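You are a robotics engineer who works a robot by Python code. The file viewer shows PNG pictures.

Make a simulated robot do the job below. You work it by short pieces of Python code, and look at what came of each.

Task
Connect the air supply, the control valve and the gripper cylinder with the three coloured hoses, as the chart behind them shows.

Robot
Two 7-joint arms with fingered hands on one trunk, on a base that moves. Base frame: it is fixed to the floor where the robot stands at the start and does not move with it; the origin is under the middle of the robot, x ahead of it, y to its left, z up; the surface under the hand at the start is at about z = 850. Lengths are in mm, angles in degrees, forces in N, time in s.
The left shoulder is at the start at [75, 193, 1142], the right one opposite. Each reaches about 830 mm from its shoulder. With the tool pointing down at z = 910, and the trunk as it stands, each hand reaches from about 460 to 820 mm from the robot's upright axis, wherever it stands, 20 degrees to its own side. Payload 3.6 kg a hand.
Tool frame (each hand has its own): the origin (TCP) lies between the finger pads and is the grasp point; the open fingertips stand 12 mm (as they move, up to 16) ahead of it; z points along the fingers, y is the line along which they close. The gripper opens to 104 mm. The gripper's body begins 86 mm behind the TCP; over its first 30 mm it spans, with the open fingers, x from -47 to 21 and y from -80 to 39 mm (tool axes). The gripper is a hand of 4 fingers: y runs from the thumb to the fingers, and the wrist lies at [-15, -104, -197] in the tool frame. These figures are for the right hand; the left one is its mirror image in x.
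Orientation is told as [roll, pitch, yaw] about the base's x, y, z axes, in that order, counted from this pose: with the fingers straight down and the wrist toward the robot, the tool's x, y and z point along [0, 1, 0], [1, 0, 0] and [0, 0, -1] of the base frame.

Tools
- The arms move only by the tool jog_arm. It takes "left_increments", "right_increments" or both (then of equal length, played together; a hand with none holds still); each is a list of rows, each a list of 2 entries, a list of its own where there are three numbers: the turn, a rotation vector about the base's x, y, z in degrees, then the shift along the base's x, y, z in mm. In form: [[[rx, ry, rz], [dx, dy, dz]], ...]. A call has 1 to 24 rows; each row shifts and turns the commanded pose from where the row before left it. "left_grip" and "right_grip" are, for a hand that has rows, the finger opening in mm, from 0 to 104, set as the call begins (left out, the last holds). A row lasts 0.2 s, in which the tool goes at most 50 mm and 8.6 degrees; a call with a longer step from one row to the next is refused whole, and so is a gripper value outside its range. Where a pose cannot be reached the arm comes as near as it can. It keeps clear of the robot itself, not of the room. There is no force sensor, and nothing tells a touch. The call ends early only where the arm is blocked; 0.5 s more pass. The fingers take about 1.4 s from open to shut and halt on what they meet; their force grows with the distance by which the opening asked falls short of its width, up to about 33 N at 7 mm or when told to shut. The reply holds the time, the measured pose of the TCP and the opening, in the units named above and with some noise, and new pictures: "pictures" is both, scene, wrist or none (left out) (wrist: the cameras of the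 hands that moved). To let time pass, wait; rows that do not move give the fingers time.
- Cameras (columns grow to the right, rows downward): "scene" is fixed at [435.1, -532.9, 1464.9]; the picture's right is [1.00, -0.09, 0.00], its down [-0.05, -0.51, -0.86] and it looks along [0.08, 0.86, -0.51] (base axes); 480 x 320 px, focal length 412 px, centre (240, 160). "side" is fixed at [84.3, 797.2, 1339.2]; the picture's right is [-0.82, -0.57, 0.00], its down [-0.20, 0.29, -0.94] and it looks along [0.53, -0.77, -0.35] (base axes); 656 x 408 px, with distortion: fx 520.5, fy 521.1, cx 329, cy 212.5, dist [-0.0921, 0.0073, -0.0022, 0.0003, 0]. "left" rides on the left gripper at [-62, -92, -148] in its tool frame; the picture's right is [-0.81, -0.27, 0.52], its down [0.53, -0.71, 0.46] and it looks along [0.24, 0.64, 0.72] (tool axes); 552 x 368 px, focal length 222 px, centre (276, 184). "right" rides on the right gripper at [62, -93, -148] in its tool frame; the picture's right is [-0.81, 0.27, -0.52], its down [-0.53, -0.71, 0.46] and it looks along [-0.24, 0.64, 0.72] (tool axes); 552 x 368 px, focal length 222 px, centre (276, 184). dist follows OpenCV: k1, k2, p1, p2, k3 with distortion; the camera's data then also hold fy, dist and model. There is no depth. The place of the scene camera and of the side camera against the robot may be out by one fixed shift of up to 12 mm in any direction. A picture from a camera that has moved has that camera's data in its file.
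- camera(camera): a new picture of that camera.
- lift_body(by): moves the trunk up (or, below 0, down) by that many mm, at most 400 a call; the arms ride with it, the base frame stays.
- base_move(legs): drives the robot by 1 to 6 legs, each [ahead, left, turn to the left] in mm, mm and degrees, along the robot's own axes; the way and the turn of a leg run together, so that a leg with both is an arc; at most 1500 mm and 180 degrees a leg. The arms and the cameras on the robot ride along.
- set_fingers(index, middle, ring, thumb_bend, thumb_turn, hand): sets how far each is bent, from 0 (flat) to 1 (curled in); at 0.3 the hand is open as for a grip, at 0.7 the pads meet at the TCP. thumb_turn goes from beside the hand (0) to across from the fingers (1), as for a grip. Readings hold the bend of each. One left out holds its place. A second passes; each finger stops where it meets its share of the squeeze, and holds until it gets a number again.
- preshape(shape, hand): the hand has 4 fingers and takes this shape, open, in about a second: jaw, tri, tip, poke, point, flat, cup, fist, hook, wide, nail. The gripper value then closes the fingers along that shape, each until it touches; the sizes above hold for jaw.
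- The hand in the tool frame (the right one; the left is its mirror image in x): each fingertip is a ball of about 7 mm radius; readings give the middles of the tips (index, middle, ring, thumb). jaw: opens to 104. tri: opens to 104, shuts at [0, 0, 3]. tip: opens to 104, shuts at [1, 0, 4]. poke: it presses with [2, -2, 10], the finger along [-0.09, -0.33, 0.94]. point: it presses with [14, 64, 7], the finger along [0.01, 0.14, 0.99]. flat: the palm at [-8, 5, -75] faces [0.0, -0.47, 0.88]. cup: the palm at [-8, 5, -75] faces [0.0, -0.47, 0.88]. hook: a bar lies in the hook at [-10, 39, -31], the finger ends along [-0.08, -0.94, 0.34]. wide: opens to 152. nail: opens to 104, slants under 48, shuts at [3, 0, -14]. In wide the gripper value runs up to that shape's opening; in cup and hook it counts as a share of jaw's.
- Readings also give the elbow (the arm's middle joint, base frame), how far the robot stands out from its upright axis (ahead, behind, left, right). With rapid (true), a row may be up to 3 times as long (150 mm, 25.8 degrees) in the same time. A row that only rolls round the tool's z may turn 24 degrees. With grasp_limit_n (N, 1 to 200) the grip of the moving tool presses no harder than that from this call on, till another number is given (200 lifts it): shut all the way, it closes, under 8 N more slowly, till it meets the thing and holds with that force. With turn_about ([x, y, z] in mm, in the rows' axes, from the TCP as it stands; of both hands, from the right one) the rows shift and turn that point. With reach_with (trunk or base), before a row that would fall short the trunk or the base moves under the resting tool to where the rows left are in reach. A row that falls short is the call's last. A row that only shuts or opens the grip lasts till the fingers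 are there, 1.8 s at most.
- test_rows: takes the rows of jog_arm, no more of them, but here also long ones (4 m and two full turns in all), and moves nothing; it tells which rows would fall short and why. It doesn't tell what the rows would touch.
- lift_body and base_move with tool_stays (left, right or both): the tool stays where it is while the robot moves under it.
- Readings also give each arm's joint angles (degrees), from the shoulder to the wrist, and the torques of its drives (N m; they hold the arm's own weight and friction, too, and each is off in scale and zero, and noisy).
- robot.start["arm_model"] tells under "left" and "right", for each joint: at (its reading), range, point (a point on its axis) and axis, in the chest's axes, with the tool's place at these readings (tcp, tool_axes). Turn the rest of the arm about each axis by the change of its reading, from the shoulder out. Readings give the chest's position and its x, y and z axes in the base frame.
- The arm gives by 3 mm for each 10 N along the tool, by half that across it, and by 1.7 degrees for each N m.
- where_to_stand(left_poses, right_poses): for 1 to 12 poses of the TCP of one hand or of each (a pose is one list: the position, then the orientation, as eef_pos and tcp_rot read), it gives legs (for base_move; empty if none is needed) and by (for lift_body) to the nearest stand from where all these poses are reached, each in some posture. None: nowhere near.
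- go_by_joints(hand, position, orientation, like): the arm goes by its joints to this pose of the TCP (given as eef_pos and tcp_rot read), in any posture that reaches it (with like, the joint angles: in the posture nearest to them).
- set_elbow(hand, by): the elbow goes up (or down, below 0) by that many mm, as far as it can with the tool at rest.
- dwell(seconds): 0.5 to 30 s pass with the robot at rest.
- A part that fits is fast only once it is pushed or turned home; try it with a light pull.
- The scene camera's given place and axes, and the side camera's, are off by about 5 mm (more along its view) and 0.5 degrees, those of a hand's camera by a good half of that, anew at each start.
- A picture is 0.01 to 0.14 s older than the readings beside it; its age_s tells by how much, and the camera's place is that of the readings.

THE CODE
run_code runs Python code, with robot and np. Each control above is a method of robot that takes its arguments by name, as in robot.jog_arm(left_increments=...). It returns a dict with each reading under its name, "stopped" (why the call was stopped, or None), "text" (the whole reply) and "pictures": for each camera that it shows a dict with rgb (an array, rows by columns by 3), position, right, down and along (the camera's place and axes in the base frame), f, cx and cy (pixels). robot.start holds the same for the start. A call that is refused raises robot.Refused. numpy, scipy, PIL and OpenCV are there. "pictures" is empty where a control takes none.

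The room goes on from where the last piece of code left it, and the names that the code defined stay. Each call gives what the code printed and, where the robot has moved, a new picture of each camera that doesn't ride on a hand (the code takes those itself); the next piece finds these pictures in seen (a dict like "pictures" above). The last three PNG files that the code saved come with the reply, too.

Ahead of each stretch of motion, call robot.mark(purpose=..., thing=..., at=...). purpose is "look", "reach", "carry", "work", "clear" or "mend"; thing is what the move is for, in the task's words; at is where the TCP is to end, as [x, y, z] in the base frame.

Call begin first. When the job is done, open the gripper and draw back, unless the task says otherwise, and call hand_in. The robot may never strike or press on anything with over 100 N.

Request:
begin()

```text
The code runs in /workdir/runs/start0.
time: 0.0
left_eef_pos: [372.1, 350.8, 1184.8]
left_tcp_rot: [0.1, 0.1, 0.0]
left_finger_gap: 103.6
left_shape: jaw
left_bend: [0.3, 0.3, 0.3, 0.3, 0.97]
left_fingertips: [[-5.9, 58.0, 3.8], [11.4, 58.4, 3.8], [28.1, 59.7, -0.1], [-0.3, -58.9, 2.4]]
left_joint angles: [36.9, 96.2, 41.5, 119.4, 100.3, -97.1, 33.7]
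left_joint torques: [5.21, 12.27, 5.08, -3.2, -0.42, 0.72, -0.15]
left_elbow: [90.0, 500.6, 1198.0]
right_eef_pos: [415.4, -60.2, 1234.5]
right_tcp_rot: [0.0, -0.1, 0.0]
right_finger_gap: 103.8
right_shape: jaw
right_bend: [0.3, 0.3, 0.3, 0.3, 0.97]
right_fingertips: [[6.2, 58.0, 3.5], [-11.3, 59.3, 3.8], [-27.9, 59.4, 0.0], [-0.3, -59.4, 2.1]]
right_joint angles: [2.4, 146.7, 76.0, 110.0, 110.0, -83.5, 73.0]
right_joint torques: [9.28, 0.48, 4.35, -4.74, -0.69, 0.41, 0.04]
right_elbow: [209.5, -342.6, 1381.8]
trunk travel left (down, up): [-375.0, 161.0]
robot x, y, heading: [0.8, 0.6, 0.0]
stands out: [492.0, 266.0, 569.0, 407.0]
chest position: [58.7, -0.3, 1150.8]
chest axes: [[0.8653, 0.0, -0.5013], [0.0, 1.0, 0.0], [0.5013, 0.0, 0.8653]]
at 0 s; pictures: scene, side
```

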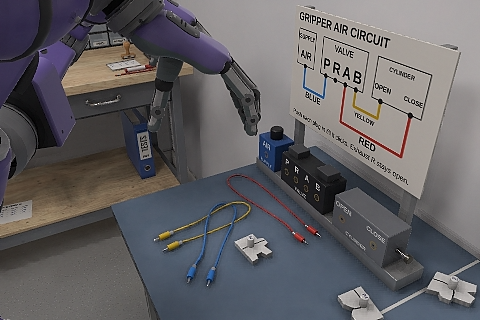

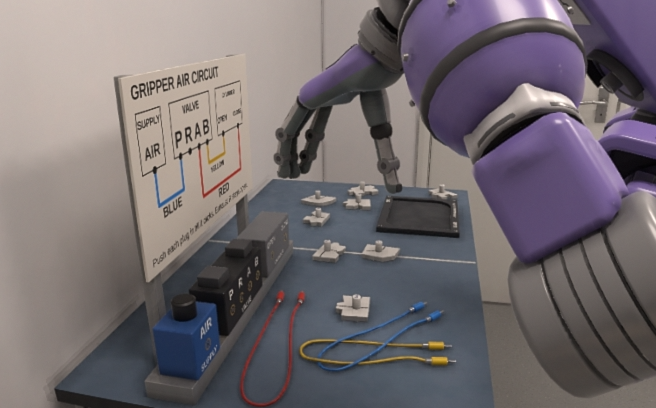

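```python
import numpy as np, cv2
from PIL import Image
print(robot.start.keys())
print(robot.start['arm_model'])
P={}
for c in ['scene','side','left','right']:
    r=robot.camera(camera=c)
    p=r['pictures'][c]; P[c]=p
    print(c,{k:v for k,v in p.items() if k!='rgb'})
def save(p,name,box=None,s=3):
    im=p['rgb'] if isinstance(p,dict) else p
    if box is not None:
        x0,y0,x1,y1=box; im=im[y0:y1,x0:x1]
    im=cv2.resize(np.ascontiguousarray(im),None,fx=s,fy=s,interpolation=cv2.INTER_CUBIC)
    Image.fromarray(im).save(name)
save(P['scene'],'scene.png',s=3)
save(P['side'],'side.png',s=2.5)
im=np.vstack([P['left']['rgb'],P['right']['rgb']]); save(im,'hands.png',s=2)
```

```text
dict_keys(['stopped', 'text', 'time', 'left_eef_pos', 'left_tcp_rot', 'left_finger_gap', 'left_shape', 'left_bend', 'left_fingertips', 'left_joint angles', 'left_joint torques', 'left_elbow', 'right_eef_pos', 'right_tcp_rot', 'right_finger_gap', 'right_shape', 'right_bend', 'right_fingertips', 'right_joint angles', 'right_joint torques', 'right_elbow', 'trunk travel left (down, up)', 'robot x, y, heading', 'stands out', 'chest position', 'chest axes', 'pictures', 'arm_model'])
{'left': {'at': [36.95, 96.24, 41.55, 119.36, 100.28, -97.09, 33.68], 'range': [[-66.0, 170.0], [-23.0, 147.0], [-147.0, 147.0], [2.0, 144.0], [-164.0, 164.0], [-115.0, 115.0], [-172.0, 172.0]], 'point': [[20.0, 124.6, 0.0], [20.0, 192.6, 0.0], [13.9, 285.7, 8.1], [5.5, 500.7, 55.6], [25.9, 474.2, 146.3], [66.6, 366.4, 304.7], [117.3, 366.5, 283.3]], 'axis': [[0.0, -1.0, 0.0], [0.7992, 0.0, 0.6011], [0.0653, -0.9941, -0.0868], [0.9773, 0.0813, -0.1959], [-0.2079, 0.5502, -0.8088], [-0.2157, -0.8323, -0.5107], [-0.9211, -0.0002, 0.3893]], 'slides': [False, False, False, False, False, False, False], 'tcp': [255.9, 351.5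, 186.4], 'tool_axes': [[-0.0003, 1.0, -0.0002], [0.8653, 0.0003, 0.5013], [0.5013, 0.0, -0.8653]]}, 'right': {'at': [2.44, 146.68, 75.98, 110.01, 109.97, -83.46, 72.95], 'range': [[-66.0, 170.0], [-23.0, 147.0], [-147.0, 147.0], [2.0, 144.0], [-164.0, 164.0], [-115.0, 115.0], [-172.0, 172.0]], 'point': [[20.0, -124.6, 0.0], [20.0, -192.6, 0.0], [16.7, -244.0, 78.1], [15.3, -340.4, 276.3], [36.6, -259.8, 325.3], [79.4, -73.8, 369.2], [130.1, -73.8, 347.8]], 'axis': [[0.0, -1.0, 0.0], [-0.9991, 0.0, -0.0425], [-0.0355, -0.5494, 0.8348], [-0.975, 0.2024, 0.0917], [0.2183, 0.9498, 0.2243], [0.3721, -0.2935, 0.8806], [0.9212, 0.0001, -0.3892]], 'slides': [False, False, False, False, False, False, False], 'tcp': [268.7, -58.8, 250.9], 'tool_axes': [[0.0, 1.0, 0.0003], [0.8652, -0.0002, 0.5014], [0.5014, 0.0003, -0.8652]]}}
scene {'position': array([ 435.1, -532.9, 1464.9]), 'right': array([ 0.9956, -0.0934,  0.    ]), 'down': array([-0.0474, -0.5054, -0.8616]), 'along': array([ 0.0805,  0.8578, -0.5077]), 'f': 411.9, 'cx': 240.0, 'cy': 160.0, 'age_s': 0.046}
side {'position': array([  84.3,  797.2, 1339.2]), 'right': array([-0.8206, -0.5714,  0.    ]), 'down': array([-0.2024,  0.2907, -0.9351]), 'along': array([ 0.5344, -0.7674, -0.3543]), 'f': 520.5, 'cx': 329.0, 'cy': 212.5, 'fy': 521.1, 'dist': array([-0.0921,  0.0073, -0.0022,  0.0003,  0.    ]), 'model': 'radial', 'age_s': 0.032}
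left {'position': array([ 280.6,  289.5, 1332.8]), 'right': array([-0.2749, -0.8111, -0.5163]), 'down': array([-0.7141,  0.5318, -0.4552]), 'along': array([ 0.6438,  0.2435, -0.7254]), 'f': 221.7, 'cx': 276.0, 'cy': 184.0, 'age_s': 0.024}
right {'position': array([ 323.9,    4.6, 1382.2]), 'right': array([ 0.2742, -0.8107,  0.5173]), 'down': array([-0.7132, -0.5323, -0.4562]), 'along': array([ 0.6451, -0.2438, -0.724 ]), 'f': 221.7, 'cx': 276.0, 'cy': 184.0, 'age_s': 0.024}
at 0 s; pictures: scene.png, side.png, hands.png
```

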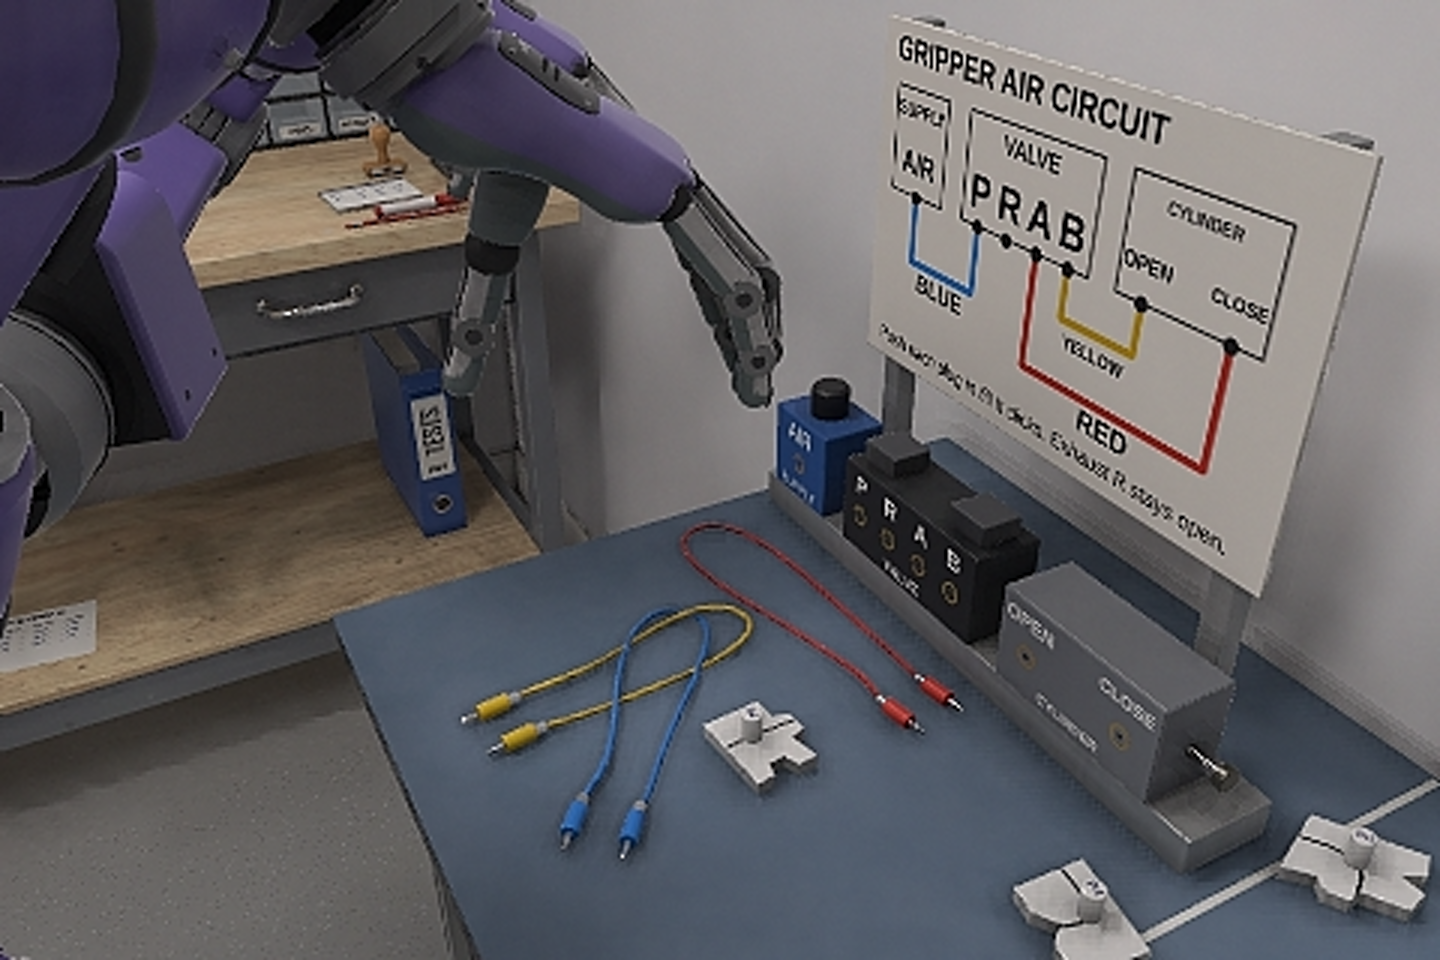

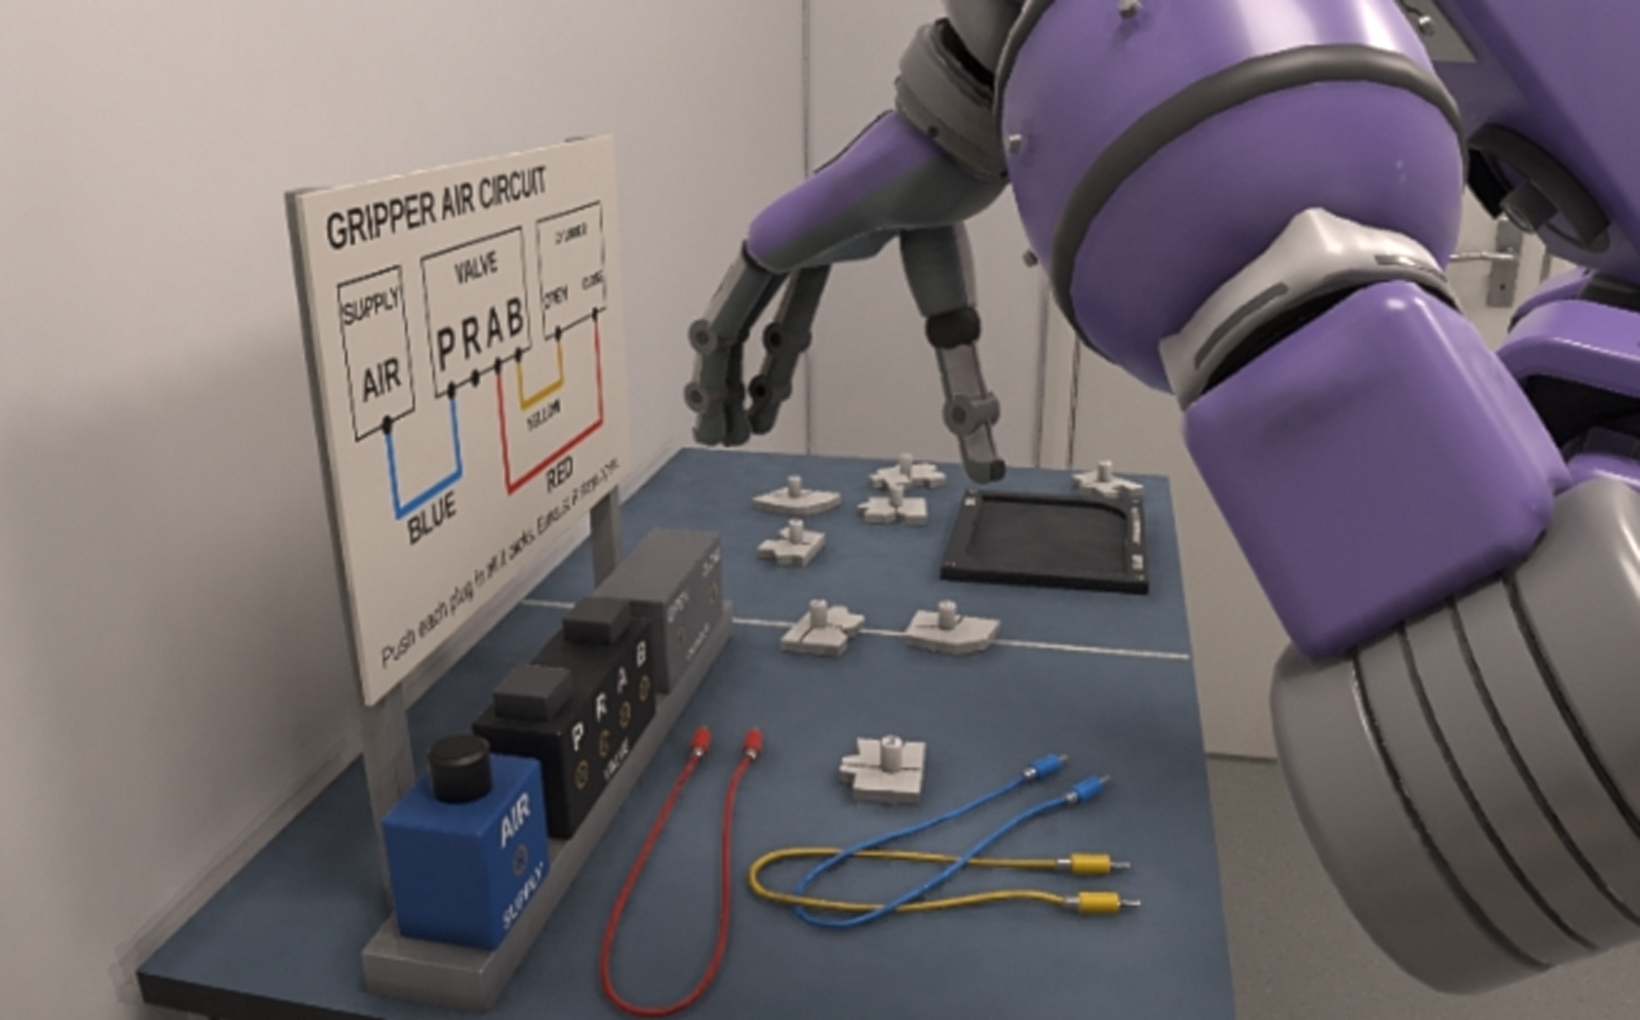

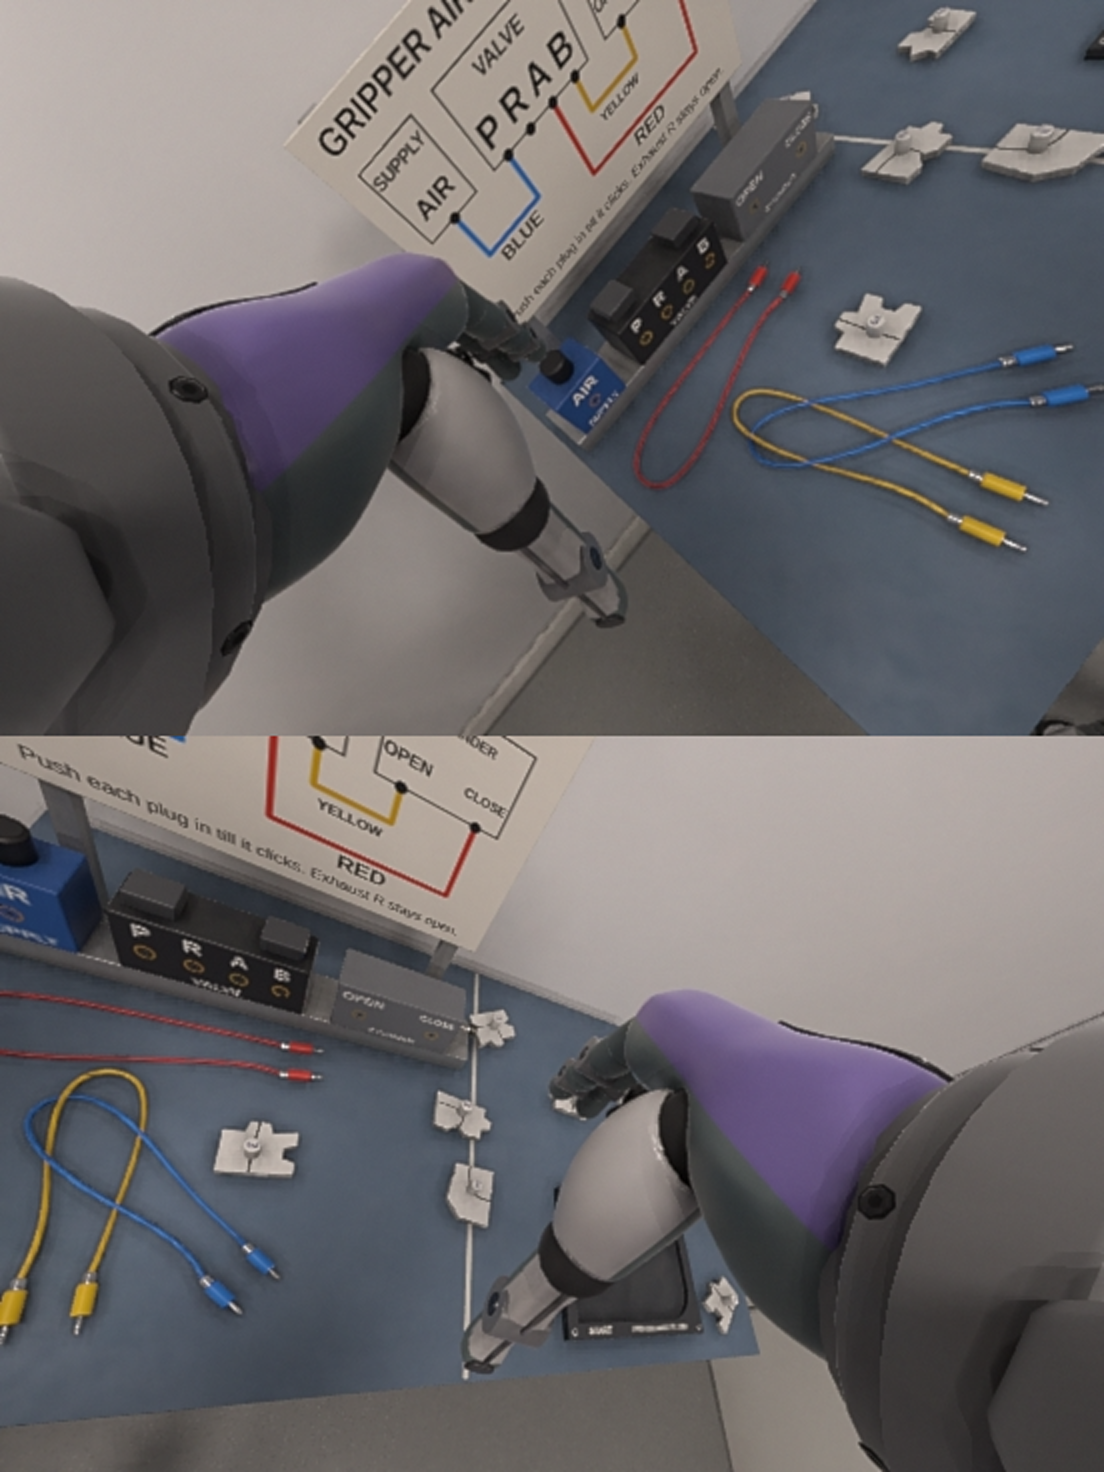

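```python
def grab(c,n=6):
    ims=[];ps=[]
    for i in range(n):
        p=robot.camera(camera=c)['pictures'][c]; ims.append(p['rgb'].astype(float)); ps.append(p)
    q=dict(ps[-1]); q['rgb']=np.clip(np.mean(ims,0),0,255).astype(np.uint8)
    for k in ['position','right','down','along']: q[k]=np.mean([p[k] for p in ps],0)
    return q
def proj(p,X):
    X=np.atleast_2d(np.array(X,float))-p['position']
    x=X@p['right']/(X@p['along']); y=X@p['down']/(X@p['along'])
    if 'dist' in p:
        k1,k2,p1,p2,k3=p['dist']; r2=x*x+y*y; s=1+k1*r2+k2*r2**2+k3*r2**3
        x,y=x*s+2*p1*x*y+p2*(r2+2*x*x), y*s+p1*(r2+2*y*y)+2*p2*x*y
    return np.stack([p['cx']+p['f']*x,p['cy']+p.get('fy',p['f'])*y],1)
def ray(p,uv):
    x=(uv[0]-p['cx'])/p['f']; y=(uv[1]-p['cy'])/p.get('fy',p['f'])
    if 'dist' in p:
        x,y=cv2.undistortPoints(np.array([[[x,y]]],float),np.eye(3),np.array(p['dist']))[0,0]
    d=p['right']*x+p['down']*y+p['along']; return d/np.linalg.norm(d)
def onz(p,uv,z):
    d=ray(p,uv); return p['position']+d*(z-p['position'][2])/d[2]
def tri(obs):
    A=np.zeros((3,3));b=np.zeros(3)
    for p,uv in obs:
        d=ray(p,uv);M=np.eye(3)-np.outer(d,d);A+=M;b+=M@p['position']
    X=np.linalg.solve(A,b)
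    return X,[np.round(proj(p,X)[0]-uv,1) for p,uv in obs]
def zoom(p,box,s=8,name=None,pts=None,gain=1.0,step=10):
    # pixel coords: continuous, pixel i covers [i,i+1)
    x0,y0,x1,y1=box
    im=p['rgb'][y0:y1,x0:x1].astype(float)
    if gain!=1: im=255*(im/255)**(1/gain)
    im=cv2.resize(im,None,fx=s,fy=s,interpolation=cv2.INTER_CUBIC); im=np.clip(im,0,255).astype(np.uint8)
    for x in range((x0//step+1)*step,x1,step):
        cv2.line(im,(int((x-x0)*s),0),(int((x-x0)*s),8),(0,255,0),1); cv2.putText(im,str(x),(int((x-x0)*s)-12,20),0,0.4,(0,255,0),1)
    for y in range((y0//step+1)*step,y1,step):
        cv2.line(im,(0,int((y-y0)*s)),(8,int((y-y0)*s)),(0,255,0),1); cv2.putText(im,str(y),(10,int((y-y0)*s)+4),0,0.4,(0,255,0),1)
    if pts is not None:
        for u,v in pts:
            cv2.drawMarker(im,(int((u-x0)*s),int((v-y0)*s)),(255,0,255),cv2.MARKER_CROSS,9,1)
    if name: Image.fromarray(im).save(name)
    return im
P0={c:grab(c,8) for c in ['scene','side','left','right']}
zoom(P0['scene'],(140,120,420,300),5,'a.png',gain=1.3)
zoom(P0['side'],(140,200,470,408),5,'b.png',gain=1.3)
zoom(P0['left'],(255,30,552,290),5,'c.png',gain=1.3)
```

```text
at 0 s; pictures: a.png, b.png, c.png
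```

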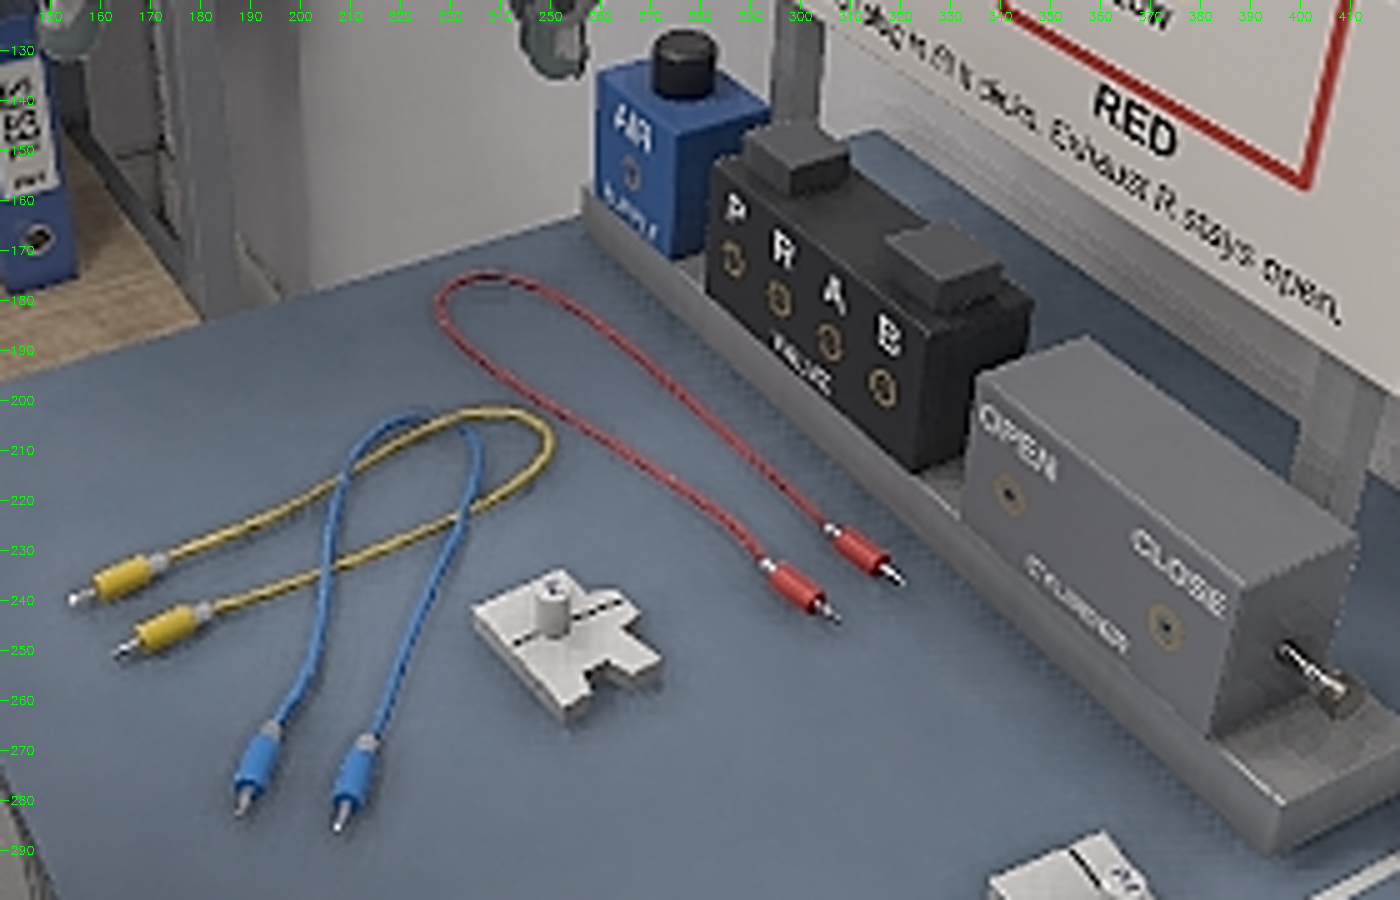

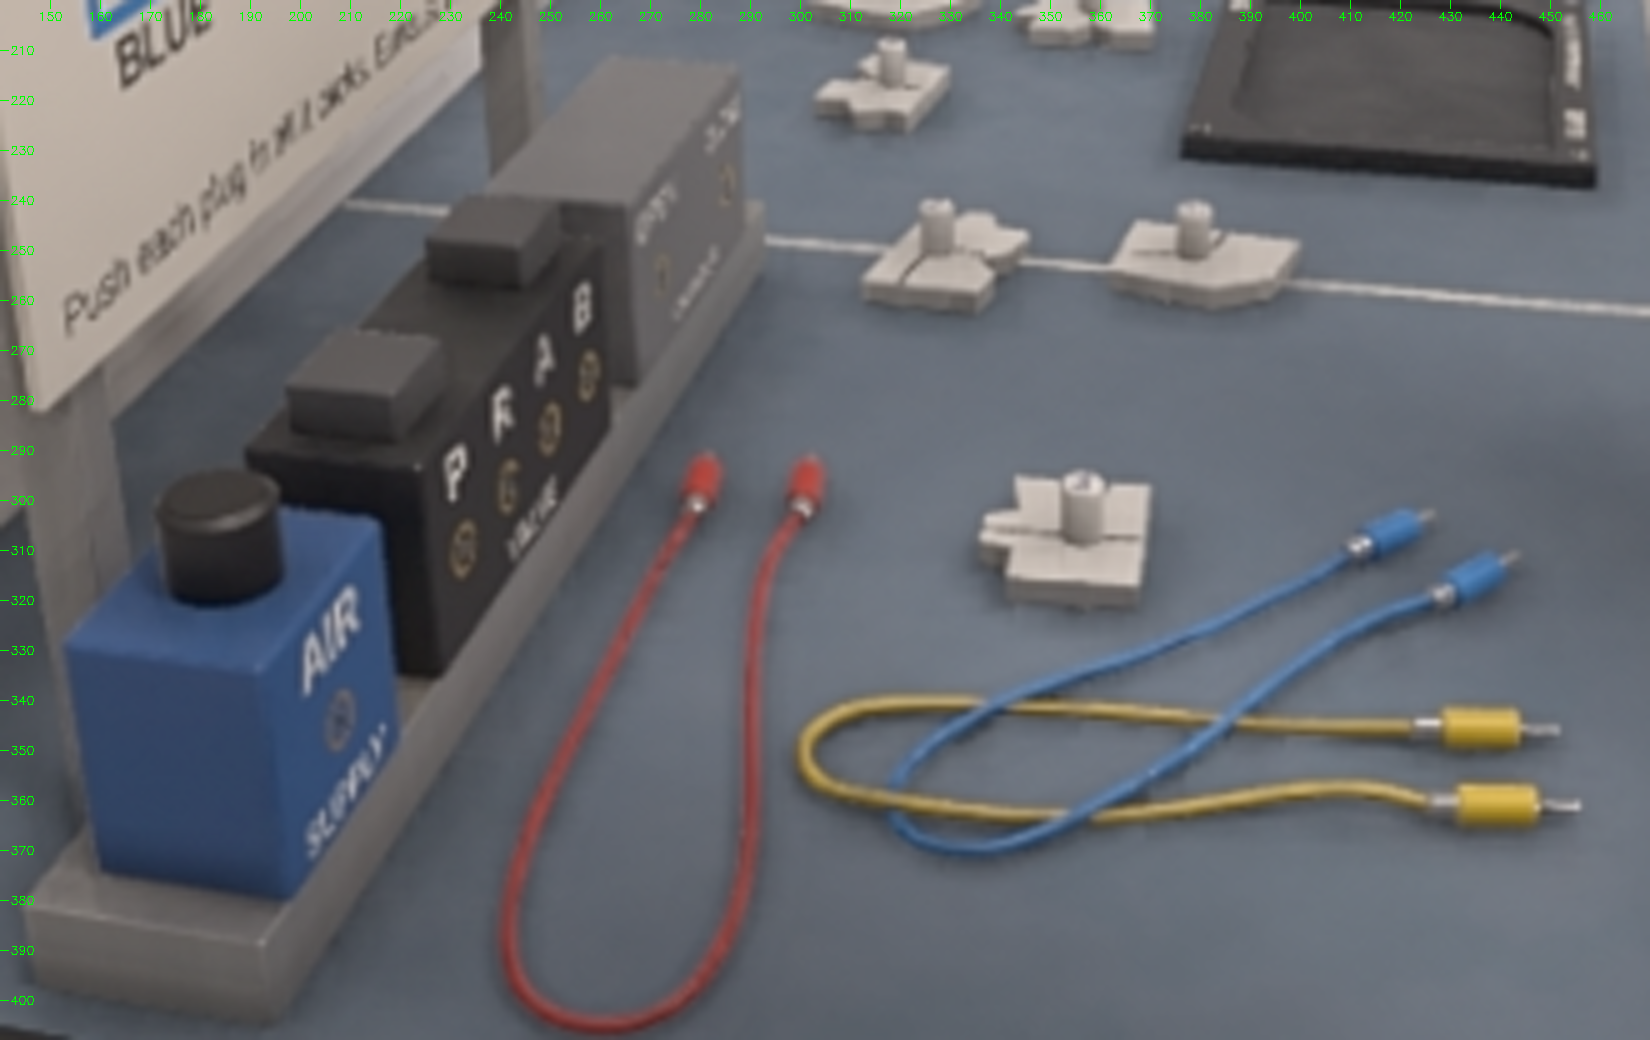

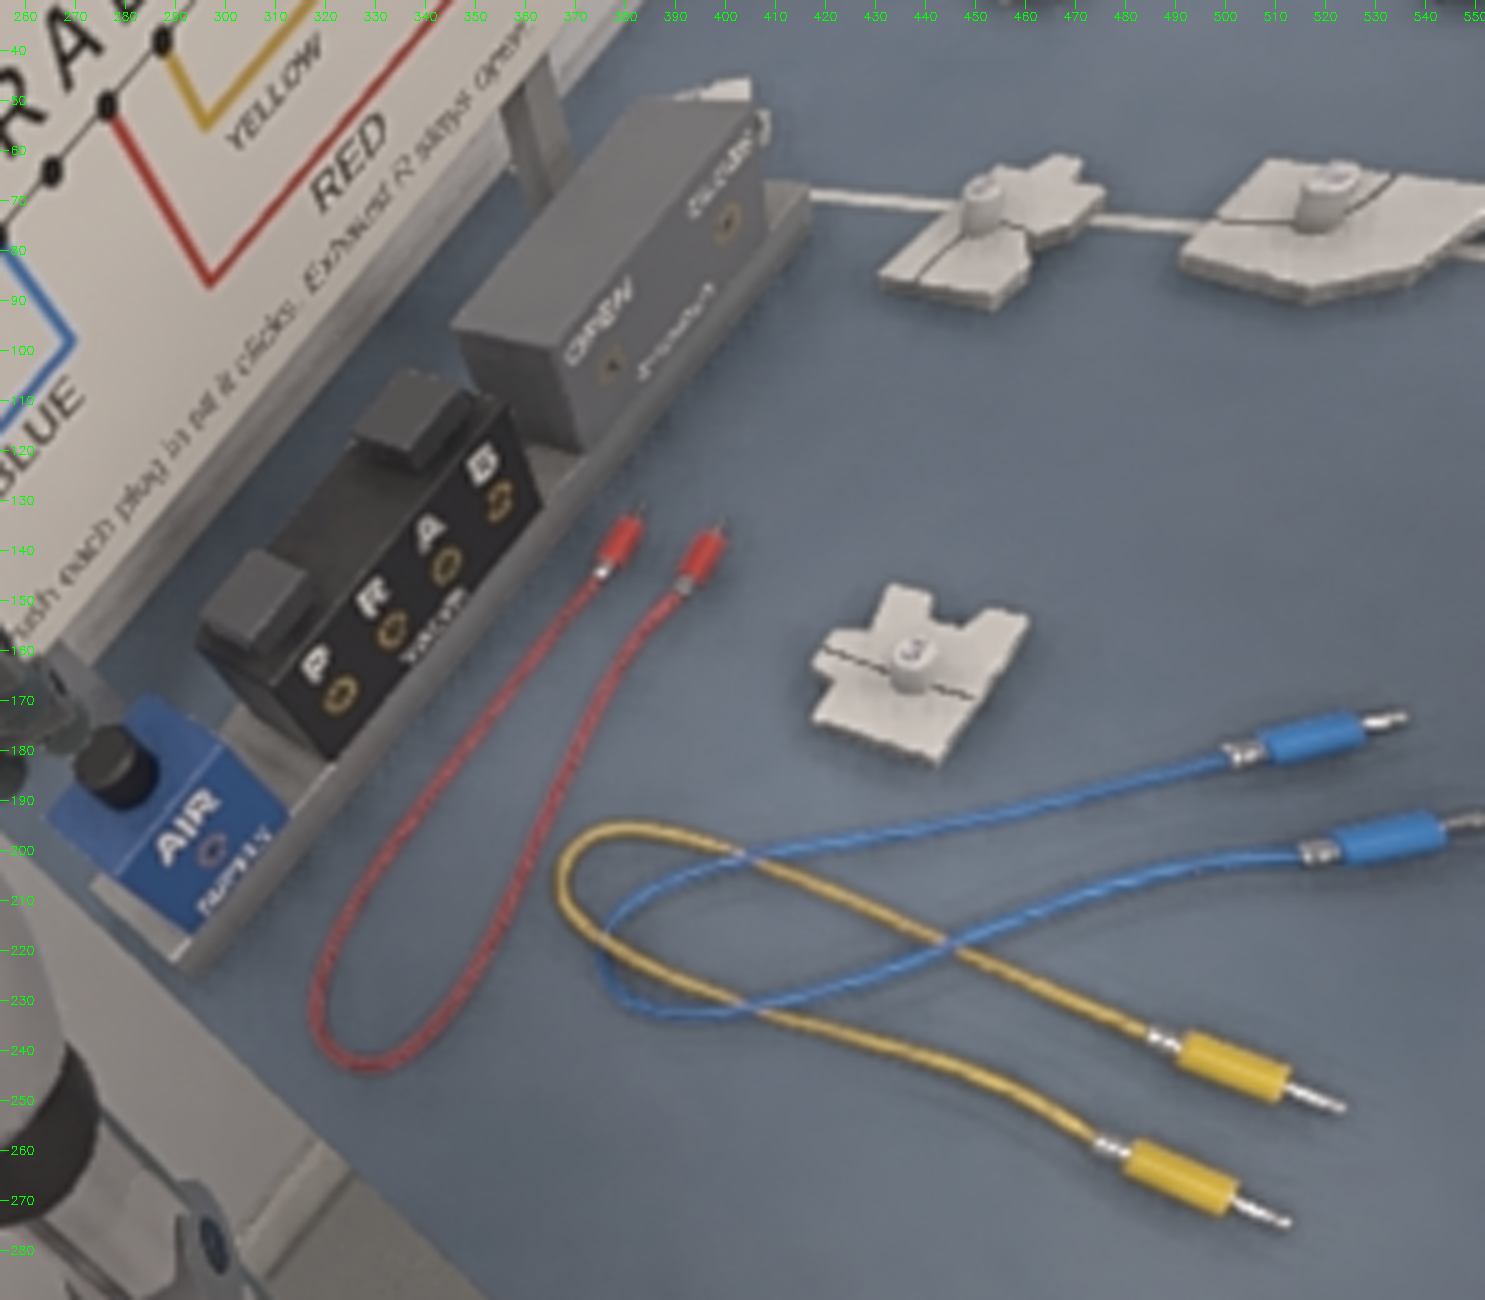

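```python
zoom(P0['right'],(0,40,260,310),6,'a.png',gain=1.3)
zoom(P0['scene'],(180,190,260,250),14,'b.png',gain=1.3)
zoom(P0['side'],(290,325,400,380),12,'c.png',gain=1.3)
```

```text
at 0 s; pictures: a.png, b.png, c.png
```

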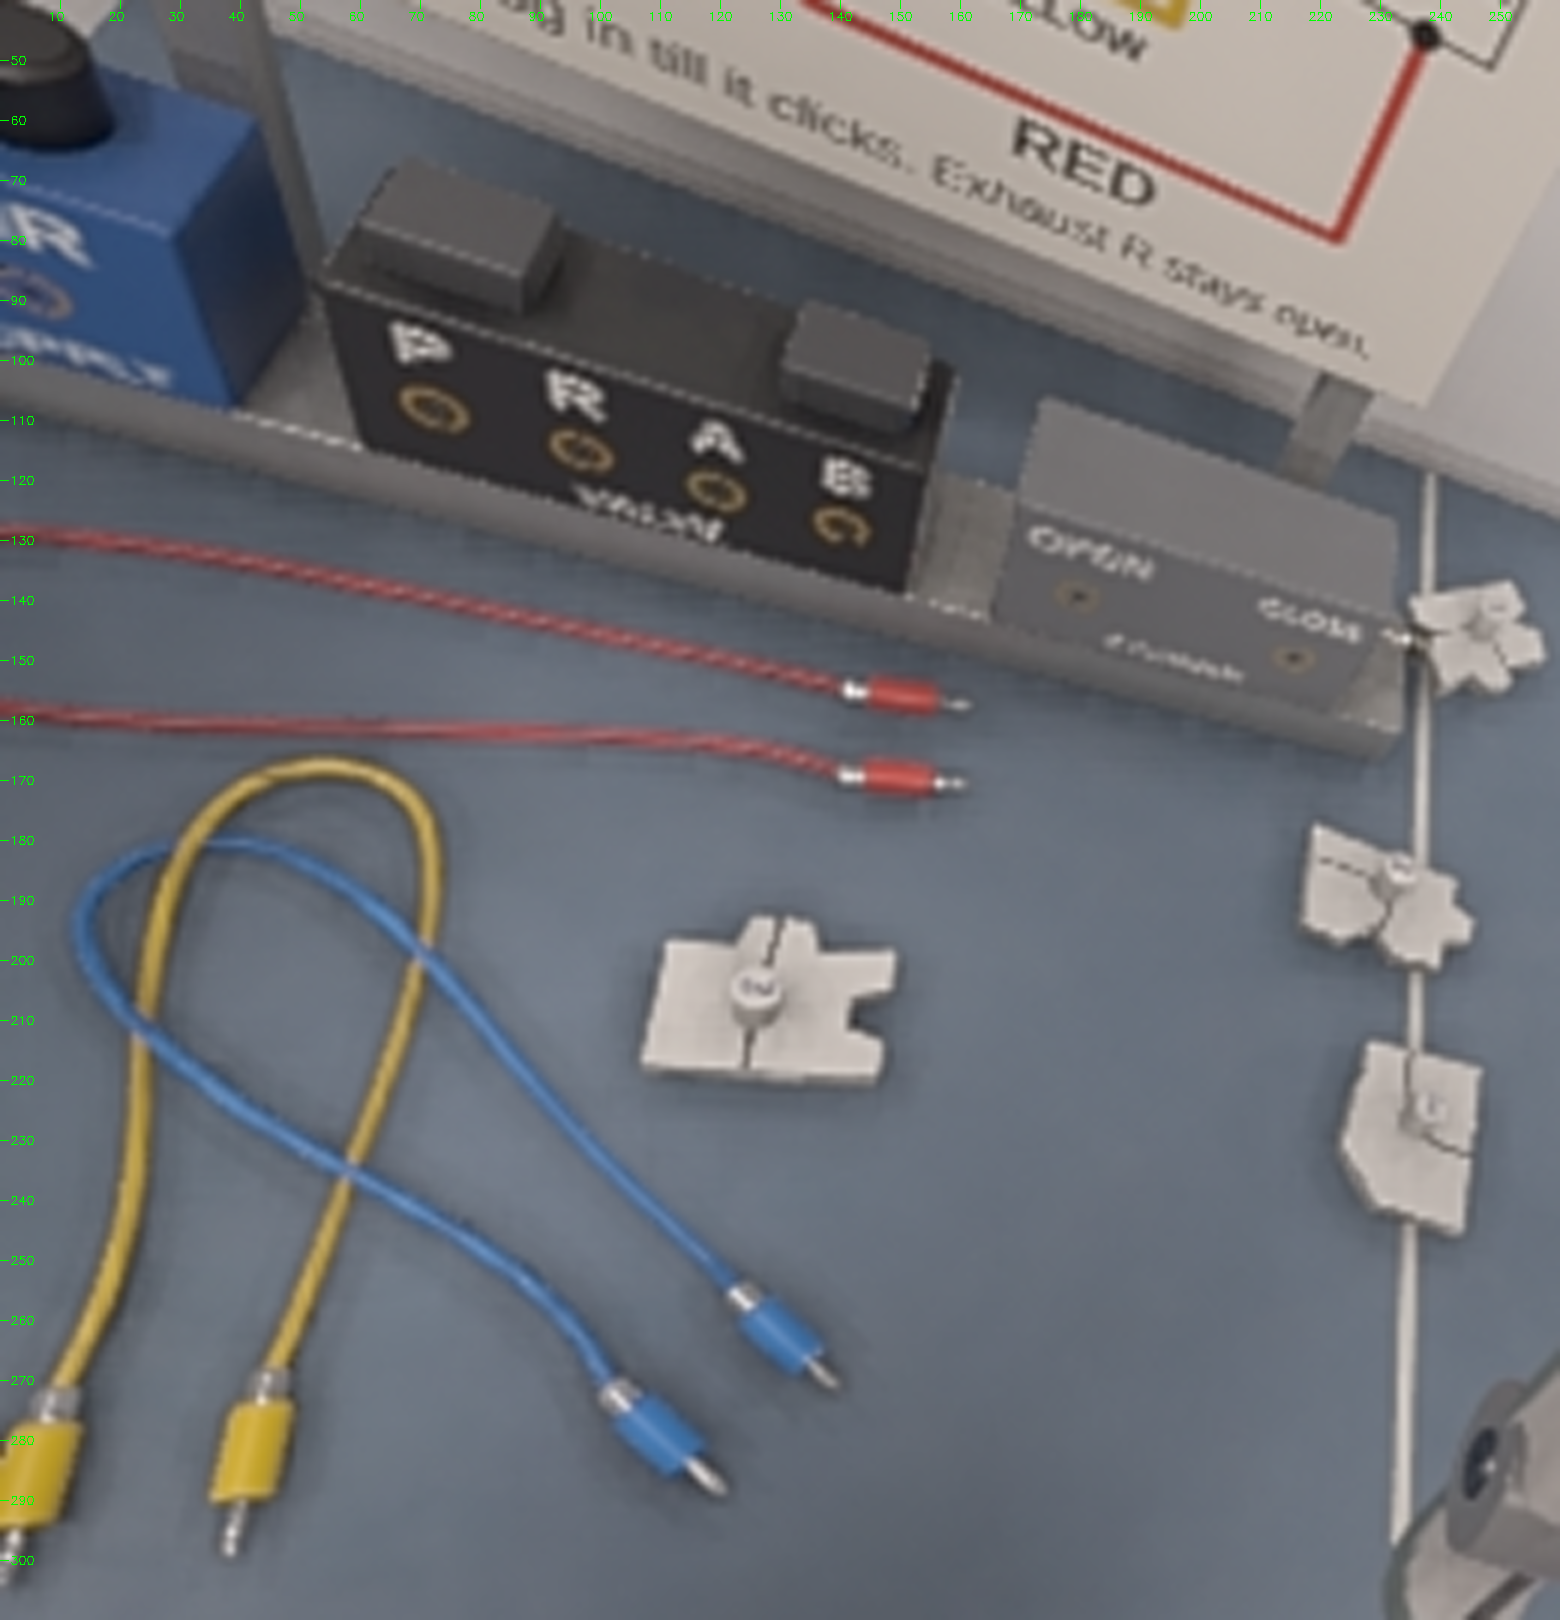

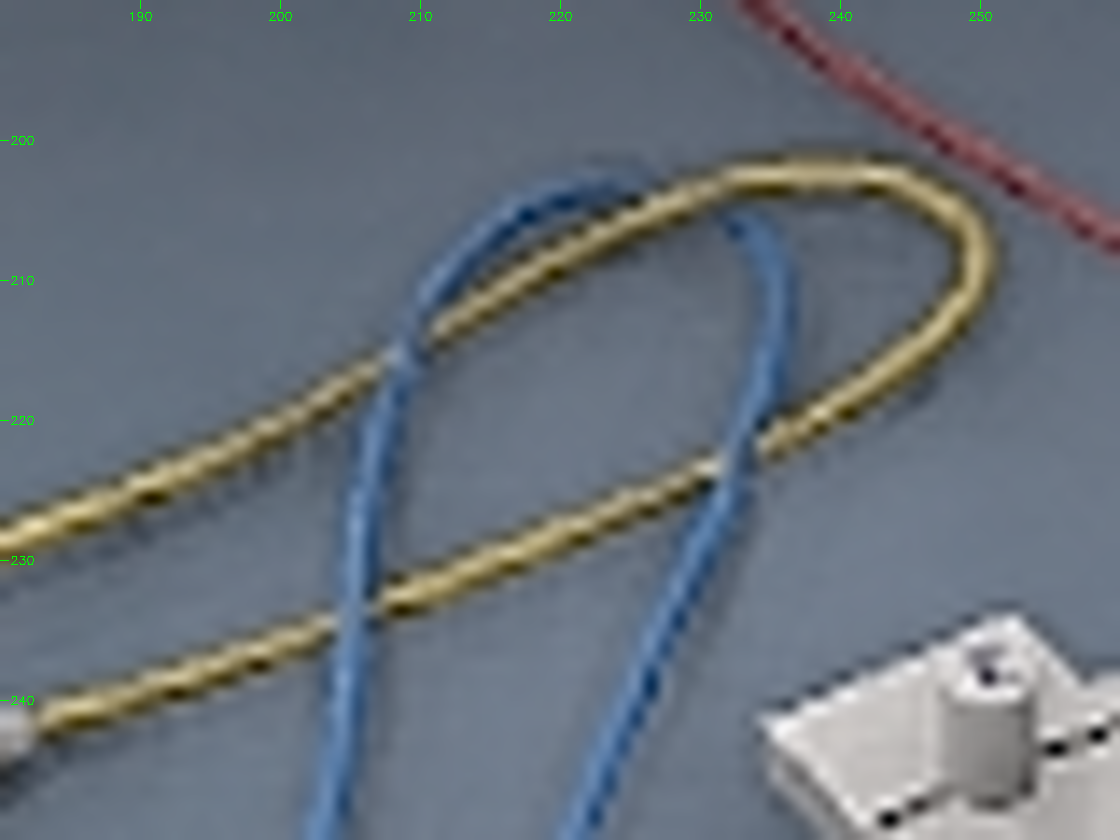

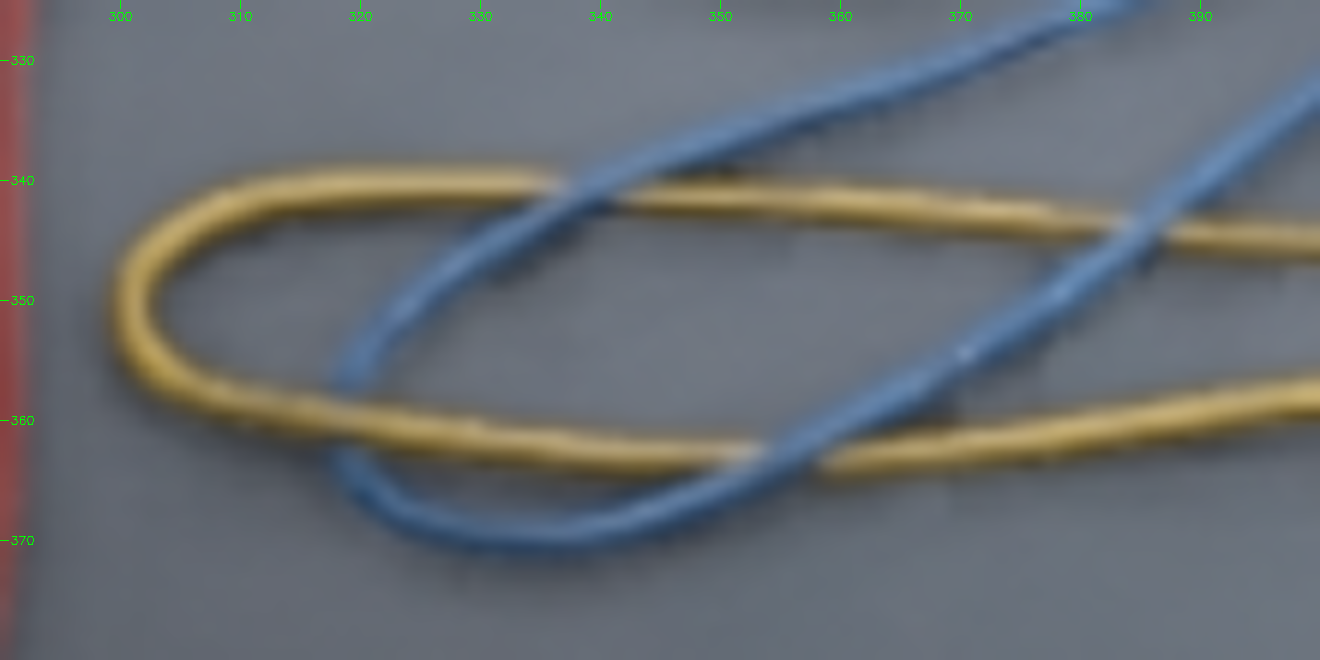

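```python
def S(x,y): return np.array([140+x/5,120+y/5])
def D(x,y): return np.array([140+x/5,200+y/5])
def L(x,y): return np.array([255+x/5,30+y/5])
def R(x,y): return np.array([0+x/6,40+y/6])
obs={
'AIR':dict(scene=S(632,173),side=D(340,720),left=L(212,850),right=R(33,293)),
'P':dict(scene=S(734,259),side=D(462,549),left=L(340,694),right=R(434,410)),
'R':dict(scene=S(779,299),side=D(508,487),left=L(392,630),right=R(581,451)),
'A':dict(scene=S(830,342),side=D(549,429),left=L(447,566),right=R(716,490)),
'B':dict(scene=S(883,387),side=D(589,375),left=L(500,501),right=R(841,527)),
'OPEN':dict(scene=S(1010,495),side=D(661,277),left=L(612,366),right=R(1078,596)),
'CLOSE':dict(scene=S(1166,627),side=D(728,185),left=L(728,221),right=R(1293,657)),
'y1':dict(scene=S(122,577),side=D(1497,805),left=L(1181,1177)),
'y2':dict(scene=S(166,627),side=D(1481,728),left=L(1234,1067),right=R(252,1450)),
'b1':dict(scene=S(256,765),side=D(1477,575),left=L(1390,838),right=R(660,1435)),
'b2':dict(scene=S(354,778),side=D(1395,530),left=L(1311,738),right=R(782,1336)),
'r1':dict(scene=S(797,589),side=D(807,478),left=L(702,556),right=R(898,778)),
'r2':dict(scene=S(862,553),side=D(703,477),left=L(621,540),right=R(902,696)),
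'y1t':dict(scene=S(70,601),side=D(1580,806),left=L(1291,1223)),
'y2t':dict(scene=S(114,655),side=D(1560,730),left=L(1346,1108),right=R(229,1556)),
'b1t':dict(scene=S(238,815),side=D(1521,554),right=R(726,1492)),
'b2t':dict(scene=S(337,831),side=D(1436,512),left=L(1408,716),right=R(837,1386)),
'r1t':dict(scene=S(841,620),right=R(967,783)),
'r2t':dict(scene=S(906,582),right=R(971,705)),
'y1c':dict(scene=S(158,561),side=D(1443,802),left=L(1111,1146),right=R(57,1402)),
'y2c':dict(scene=S(203,610),side=D(1427,727),left=L(1163,1039),right=R(270,1383)),
'b1c':dict(scene=S(270,731),side=D(1442,595),left=L(1319,853),right=R(619,1393)),
'b2c':dict(scene=S(367,742),side=D(1358,547),left=L(1243,754),right=R(743,1297)),
'r1c':dict(scene=S(767,565),side=D(803,506),left=L(685,584),right=R(850,776)),
'r2c':dict(scene=S(832,529),side=D(698,504),left=L(603,571),right=R(854,691)),
'knob3':dict(scene=S(553,588),side=D(1083,483),left=L(914,651),right=R(757,987)),
'cylTL':dict(scene=S(978,376),side=D(624,205),left=L(552,347),right=R(1018,497)),
'cylTR':dict(scene=S(1243,584),side=D(739,63),left=L(757,103),right=R(1384,617)),
'dotClose':dict(scene=np.array([1231/3,346/3]),side=np.array([595/2.5,314/2.5]),right=R(1425,37)),
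'redcorner':dict(scene=S(1305,185),side=np.array([601/2.5,425/2.5]),right=R(1338,239),left=np.array([696/2,51/2])),
'redcorner2':dict(scene=np.array([1022/3,363/3]),side=np.array([511/2.5,491/2.5]),left=L(209,283),right=np.array([271/2,(815-736)/2])),
}
X0={}
for k,o in obs.items():
    X,res=tri([(P0[c],uv) for c,uv in o.items()]); X0[k]=X
    s=''
    if 'left' in o and 'right' in o: s=np.round(tri([(P0[c],o[c]) for c in ['left','right']])[0],1)
    print(k,np.round(X,1),s,[tuple(r) for r in np.array(res).tolist()])
```

```text
AIR [577.9 396.8 916. ] [570.4 393.8 918.9] [(-5.5, 4.0), (-4.6, -3.6), (-1.6, -1.3), (3.0, -1.7)]
P [615.6 309.8 915.1] [606.5 307.5 919.5] [(-5.9, 4.1), (-4.1, -3.1), (-1.7, -1.0), (3.0, -1.5)]
R [631.1 273.4 914.9] [623.1 272.1 918.3] [(-5.8, 4.0), (-4.1, -2.9), (-1.4, -1.0), (2.5, -1.3)]
A [647.1 236.3 914.4] [638.1 235.4 918.5] [(-6.0, 4.1), (-3.8, -2.6), (-1.7, -1.1), (2.5, -1.1)]
B [662.6 199.2 914.4] [653.6 198.9 918.4] [(-6.2, 4.2), (-3.8, -2.5), (-1.6, -1.0), (2.4, -1.1)]
OPEN [696.8 120.7 912.9] [687.3 121.7 917.2] [(-6.7, 4.5), (-3.6, -2.3), (-1.6, -0.9), (2.1, -1.0)]
CLOSE [732.6  37.2 913. ] [722.4  39.9 918.2] [(-7.0, 4.6), (-3.6, -2.2), (-1.3, -0.6), (2.0, -0.8)]
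y1 [323.4 173.9 858.5]  [(-5.0, 2.2), (-4.5, -2.9), (-4.2, -1.5)]
y2 [342.7 139.9 858.3] [339.2 138.3 861.4] [(-5.9, 2.4), (-3.5, -2.4), (-3.1, -0.7), (1.7, -2.6)]
b1 [381.5  58.3 858. ] [377.8  58.3 862.4] [(-6.3, 2.1), (-3.6, -1.7), (-2.7, -0.4), (1.8, -2.1)]
b2 [419.   47.  857.9] [414.9  47.3 861.3] [(-6.8, 2.5), (-3.9, -1.6), (-2.2, -0.5), (1.7, -2.1)]
r1 [614.  136.7 857.6] [605.4 137.4 862.5] [(-6.4, 3.2), (-3.3, -1.4), (-1.5, -0.9), (2.4, -1.4)]
r2 [647.6 157.2 857.2] [637.9 157.8 863.3] [(-6.4, 3.4), (-3.6, -1.7), (-1.4, -0.8), (2.5, -1.1)]
y1t [302.4 160.7 858.6]  [(-4.9, 2.0), (-4.6, -2.8), (-4.2, -1.1)]
y2t [321.5 126.3 857.5] [318.2 124.8 860.6] [(-6.0, 2.2), (-3.5, -2.2), (-3.0, -0.5), (2.1, -3.2)]
b1t [375.8  34.8 855.9]  [(-5.9, 2.2), (-4.0, -1.3), (1.2, -2.8)]
b2t [412.6  23.7 855.7] [408.1  24.5 861.1] [(-6.5, 2.2), (-3.3, -1.4), (-3.0, -0.3), (1.8, -1.7)]
r1t [636.3 122.7 851.5]  [(-3.8, 2.8), (1.5, -3.8)]
r2t [670.2 142.9 851.9]  [(-3.8, 3.0), (1.5, -3.9)]
y1c [336.8 182.  858.7] [333.5 180.2 861. ] [(-5.9, 2.5), (-4.1, -2.7), (-2.9, -1.0), (1.6, -2.6)]
y2c [357.6 148.5 858.2] [353.8 146.9 861.3] [(-6.1, 2.6), (-3.7, -2.5), (-3.0, -0.7), (1.7, -2.6)]
b1c [386.8  75.2 857.9] [382.9  74.8 862.6] [(-6.3, 2.5), (-3.6, -2.2), (-3.2, -0.4), (1.6, -1.9)]
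b2c [424.5  64.3 858.2] [420.2  64.  861. ] [(-6.7, 2.9), (-3.6, -1.9), (-2.4, -0.6), (1.6, -2.3)]
r1c [604.3 151.4 857.7] [596.9 151.  861.8] [(-6.0, 3.7), (-3.3, -2.2), (-1.5, -0.5), (1.9, -1.7)]
r2c [637.6 172.6 857.3] [630.3 172.7 860.1] [(-6.3, 3.9), (-3.8, -2.2), (-1.3, -1.0), (1.9, -1.3)]
knob3 [505.3 118.2 883.5] [499.5 117.9 887.3] [(-6.2, 3.2), (-3.3, -2.0), (-2.0, -0.5), (2.0, -2.0)]
cylTL [687.3 148.7 955.4] [676.  149.4 961.2] [(-6.2, 4.2), (-3.3, -2.2), (-2.2, -1.0), (2.5, -0.4)]
cylTR [744.3  12.3 955.2] [731.5  16.2 960.3] [(-7.8, 4.9), (-3.2, -1.4), (-2.0, -1.2), (2.5, -0.7)]
dotClose [ 787.   101.4 1152.6]  [(-6.3, 6.2), (-4.0, -3.5), (3.2, -1.4)]
redcorner [ 786.7  101.7 1066.3] [ 775.9  103.5 1069. ] [(-6.4, 6.2), (-3.7, -3.6), (2.3, -0.5), (-1.4, -0.7)]
redcorner2 [ 717.6  258.9 1069.5] [ 710.1  259.2 1069.5] [(-6.1, 5.8), (-4.9, -3.8), (-1.4, -2.0), (2.8, -0.4)]
at 0 s; pictures: none, as the robot has not moved
```

```python
from scipy.spatial.transform import Rotation as Rot
R0=np.array([[0,1,0],[1,0,0],[0,0,-1]],float).T
def rot_of(rpy): return Rot.from_euler('xyz',rpy,degrees=True).as_matrix()@R0
def rpy_of(Rm): return Rot.from_matrix(Rm@R0.T).as_euler('xyz',degrees=True)
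st=robot.start
tipsW={h:np.array(st[h+'_eef_pos'])+np.array(st[h+'_fingertips'])@rot_of(st[h+'_tcp_rot']).T for h in ['left','right']}
a=zoom(P0['side'],(260,70,430,210),8,'a.png',gain=1.6,pts=proj(P0['side'],tipsW['left']))
b=zoom(P0['scene'],(120,20,290,150),8,'b.png',gain=1.6,pts=proj(P0['scene'],tipsW['right']))
c1=zoom(P0['left'],(200,130,330,330),6,gain=1.6,pts=proj(P0['left'],tipsW['left']))
c2=zoom(P0['right'],(222,130,352,330),6,gain=1.6,pts=proj(P0['right'],tipsW['right']))
Image.fromarray(np.hstack([c1,c2])).save('c.png')
```

```text
at 0 s; pictures: a.png, b.png, c.png
```

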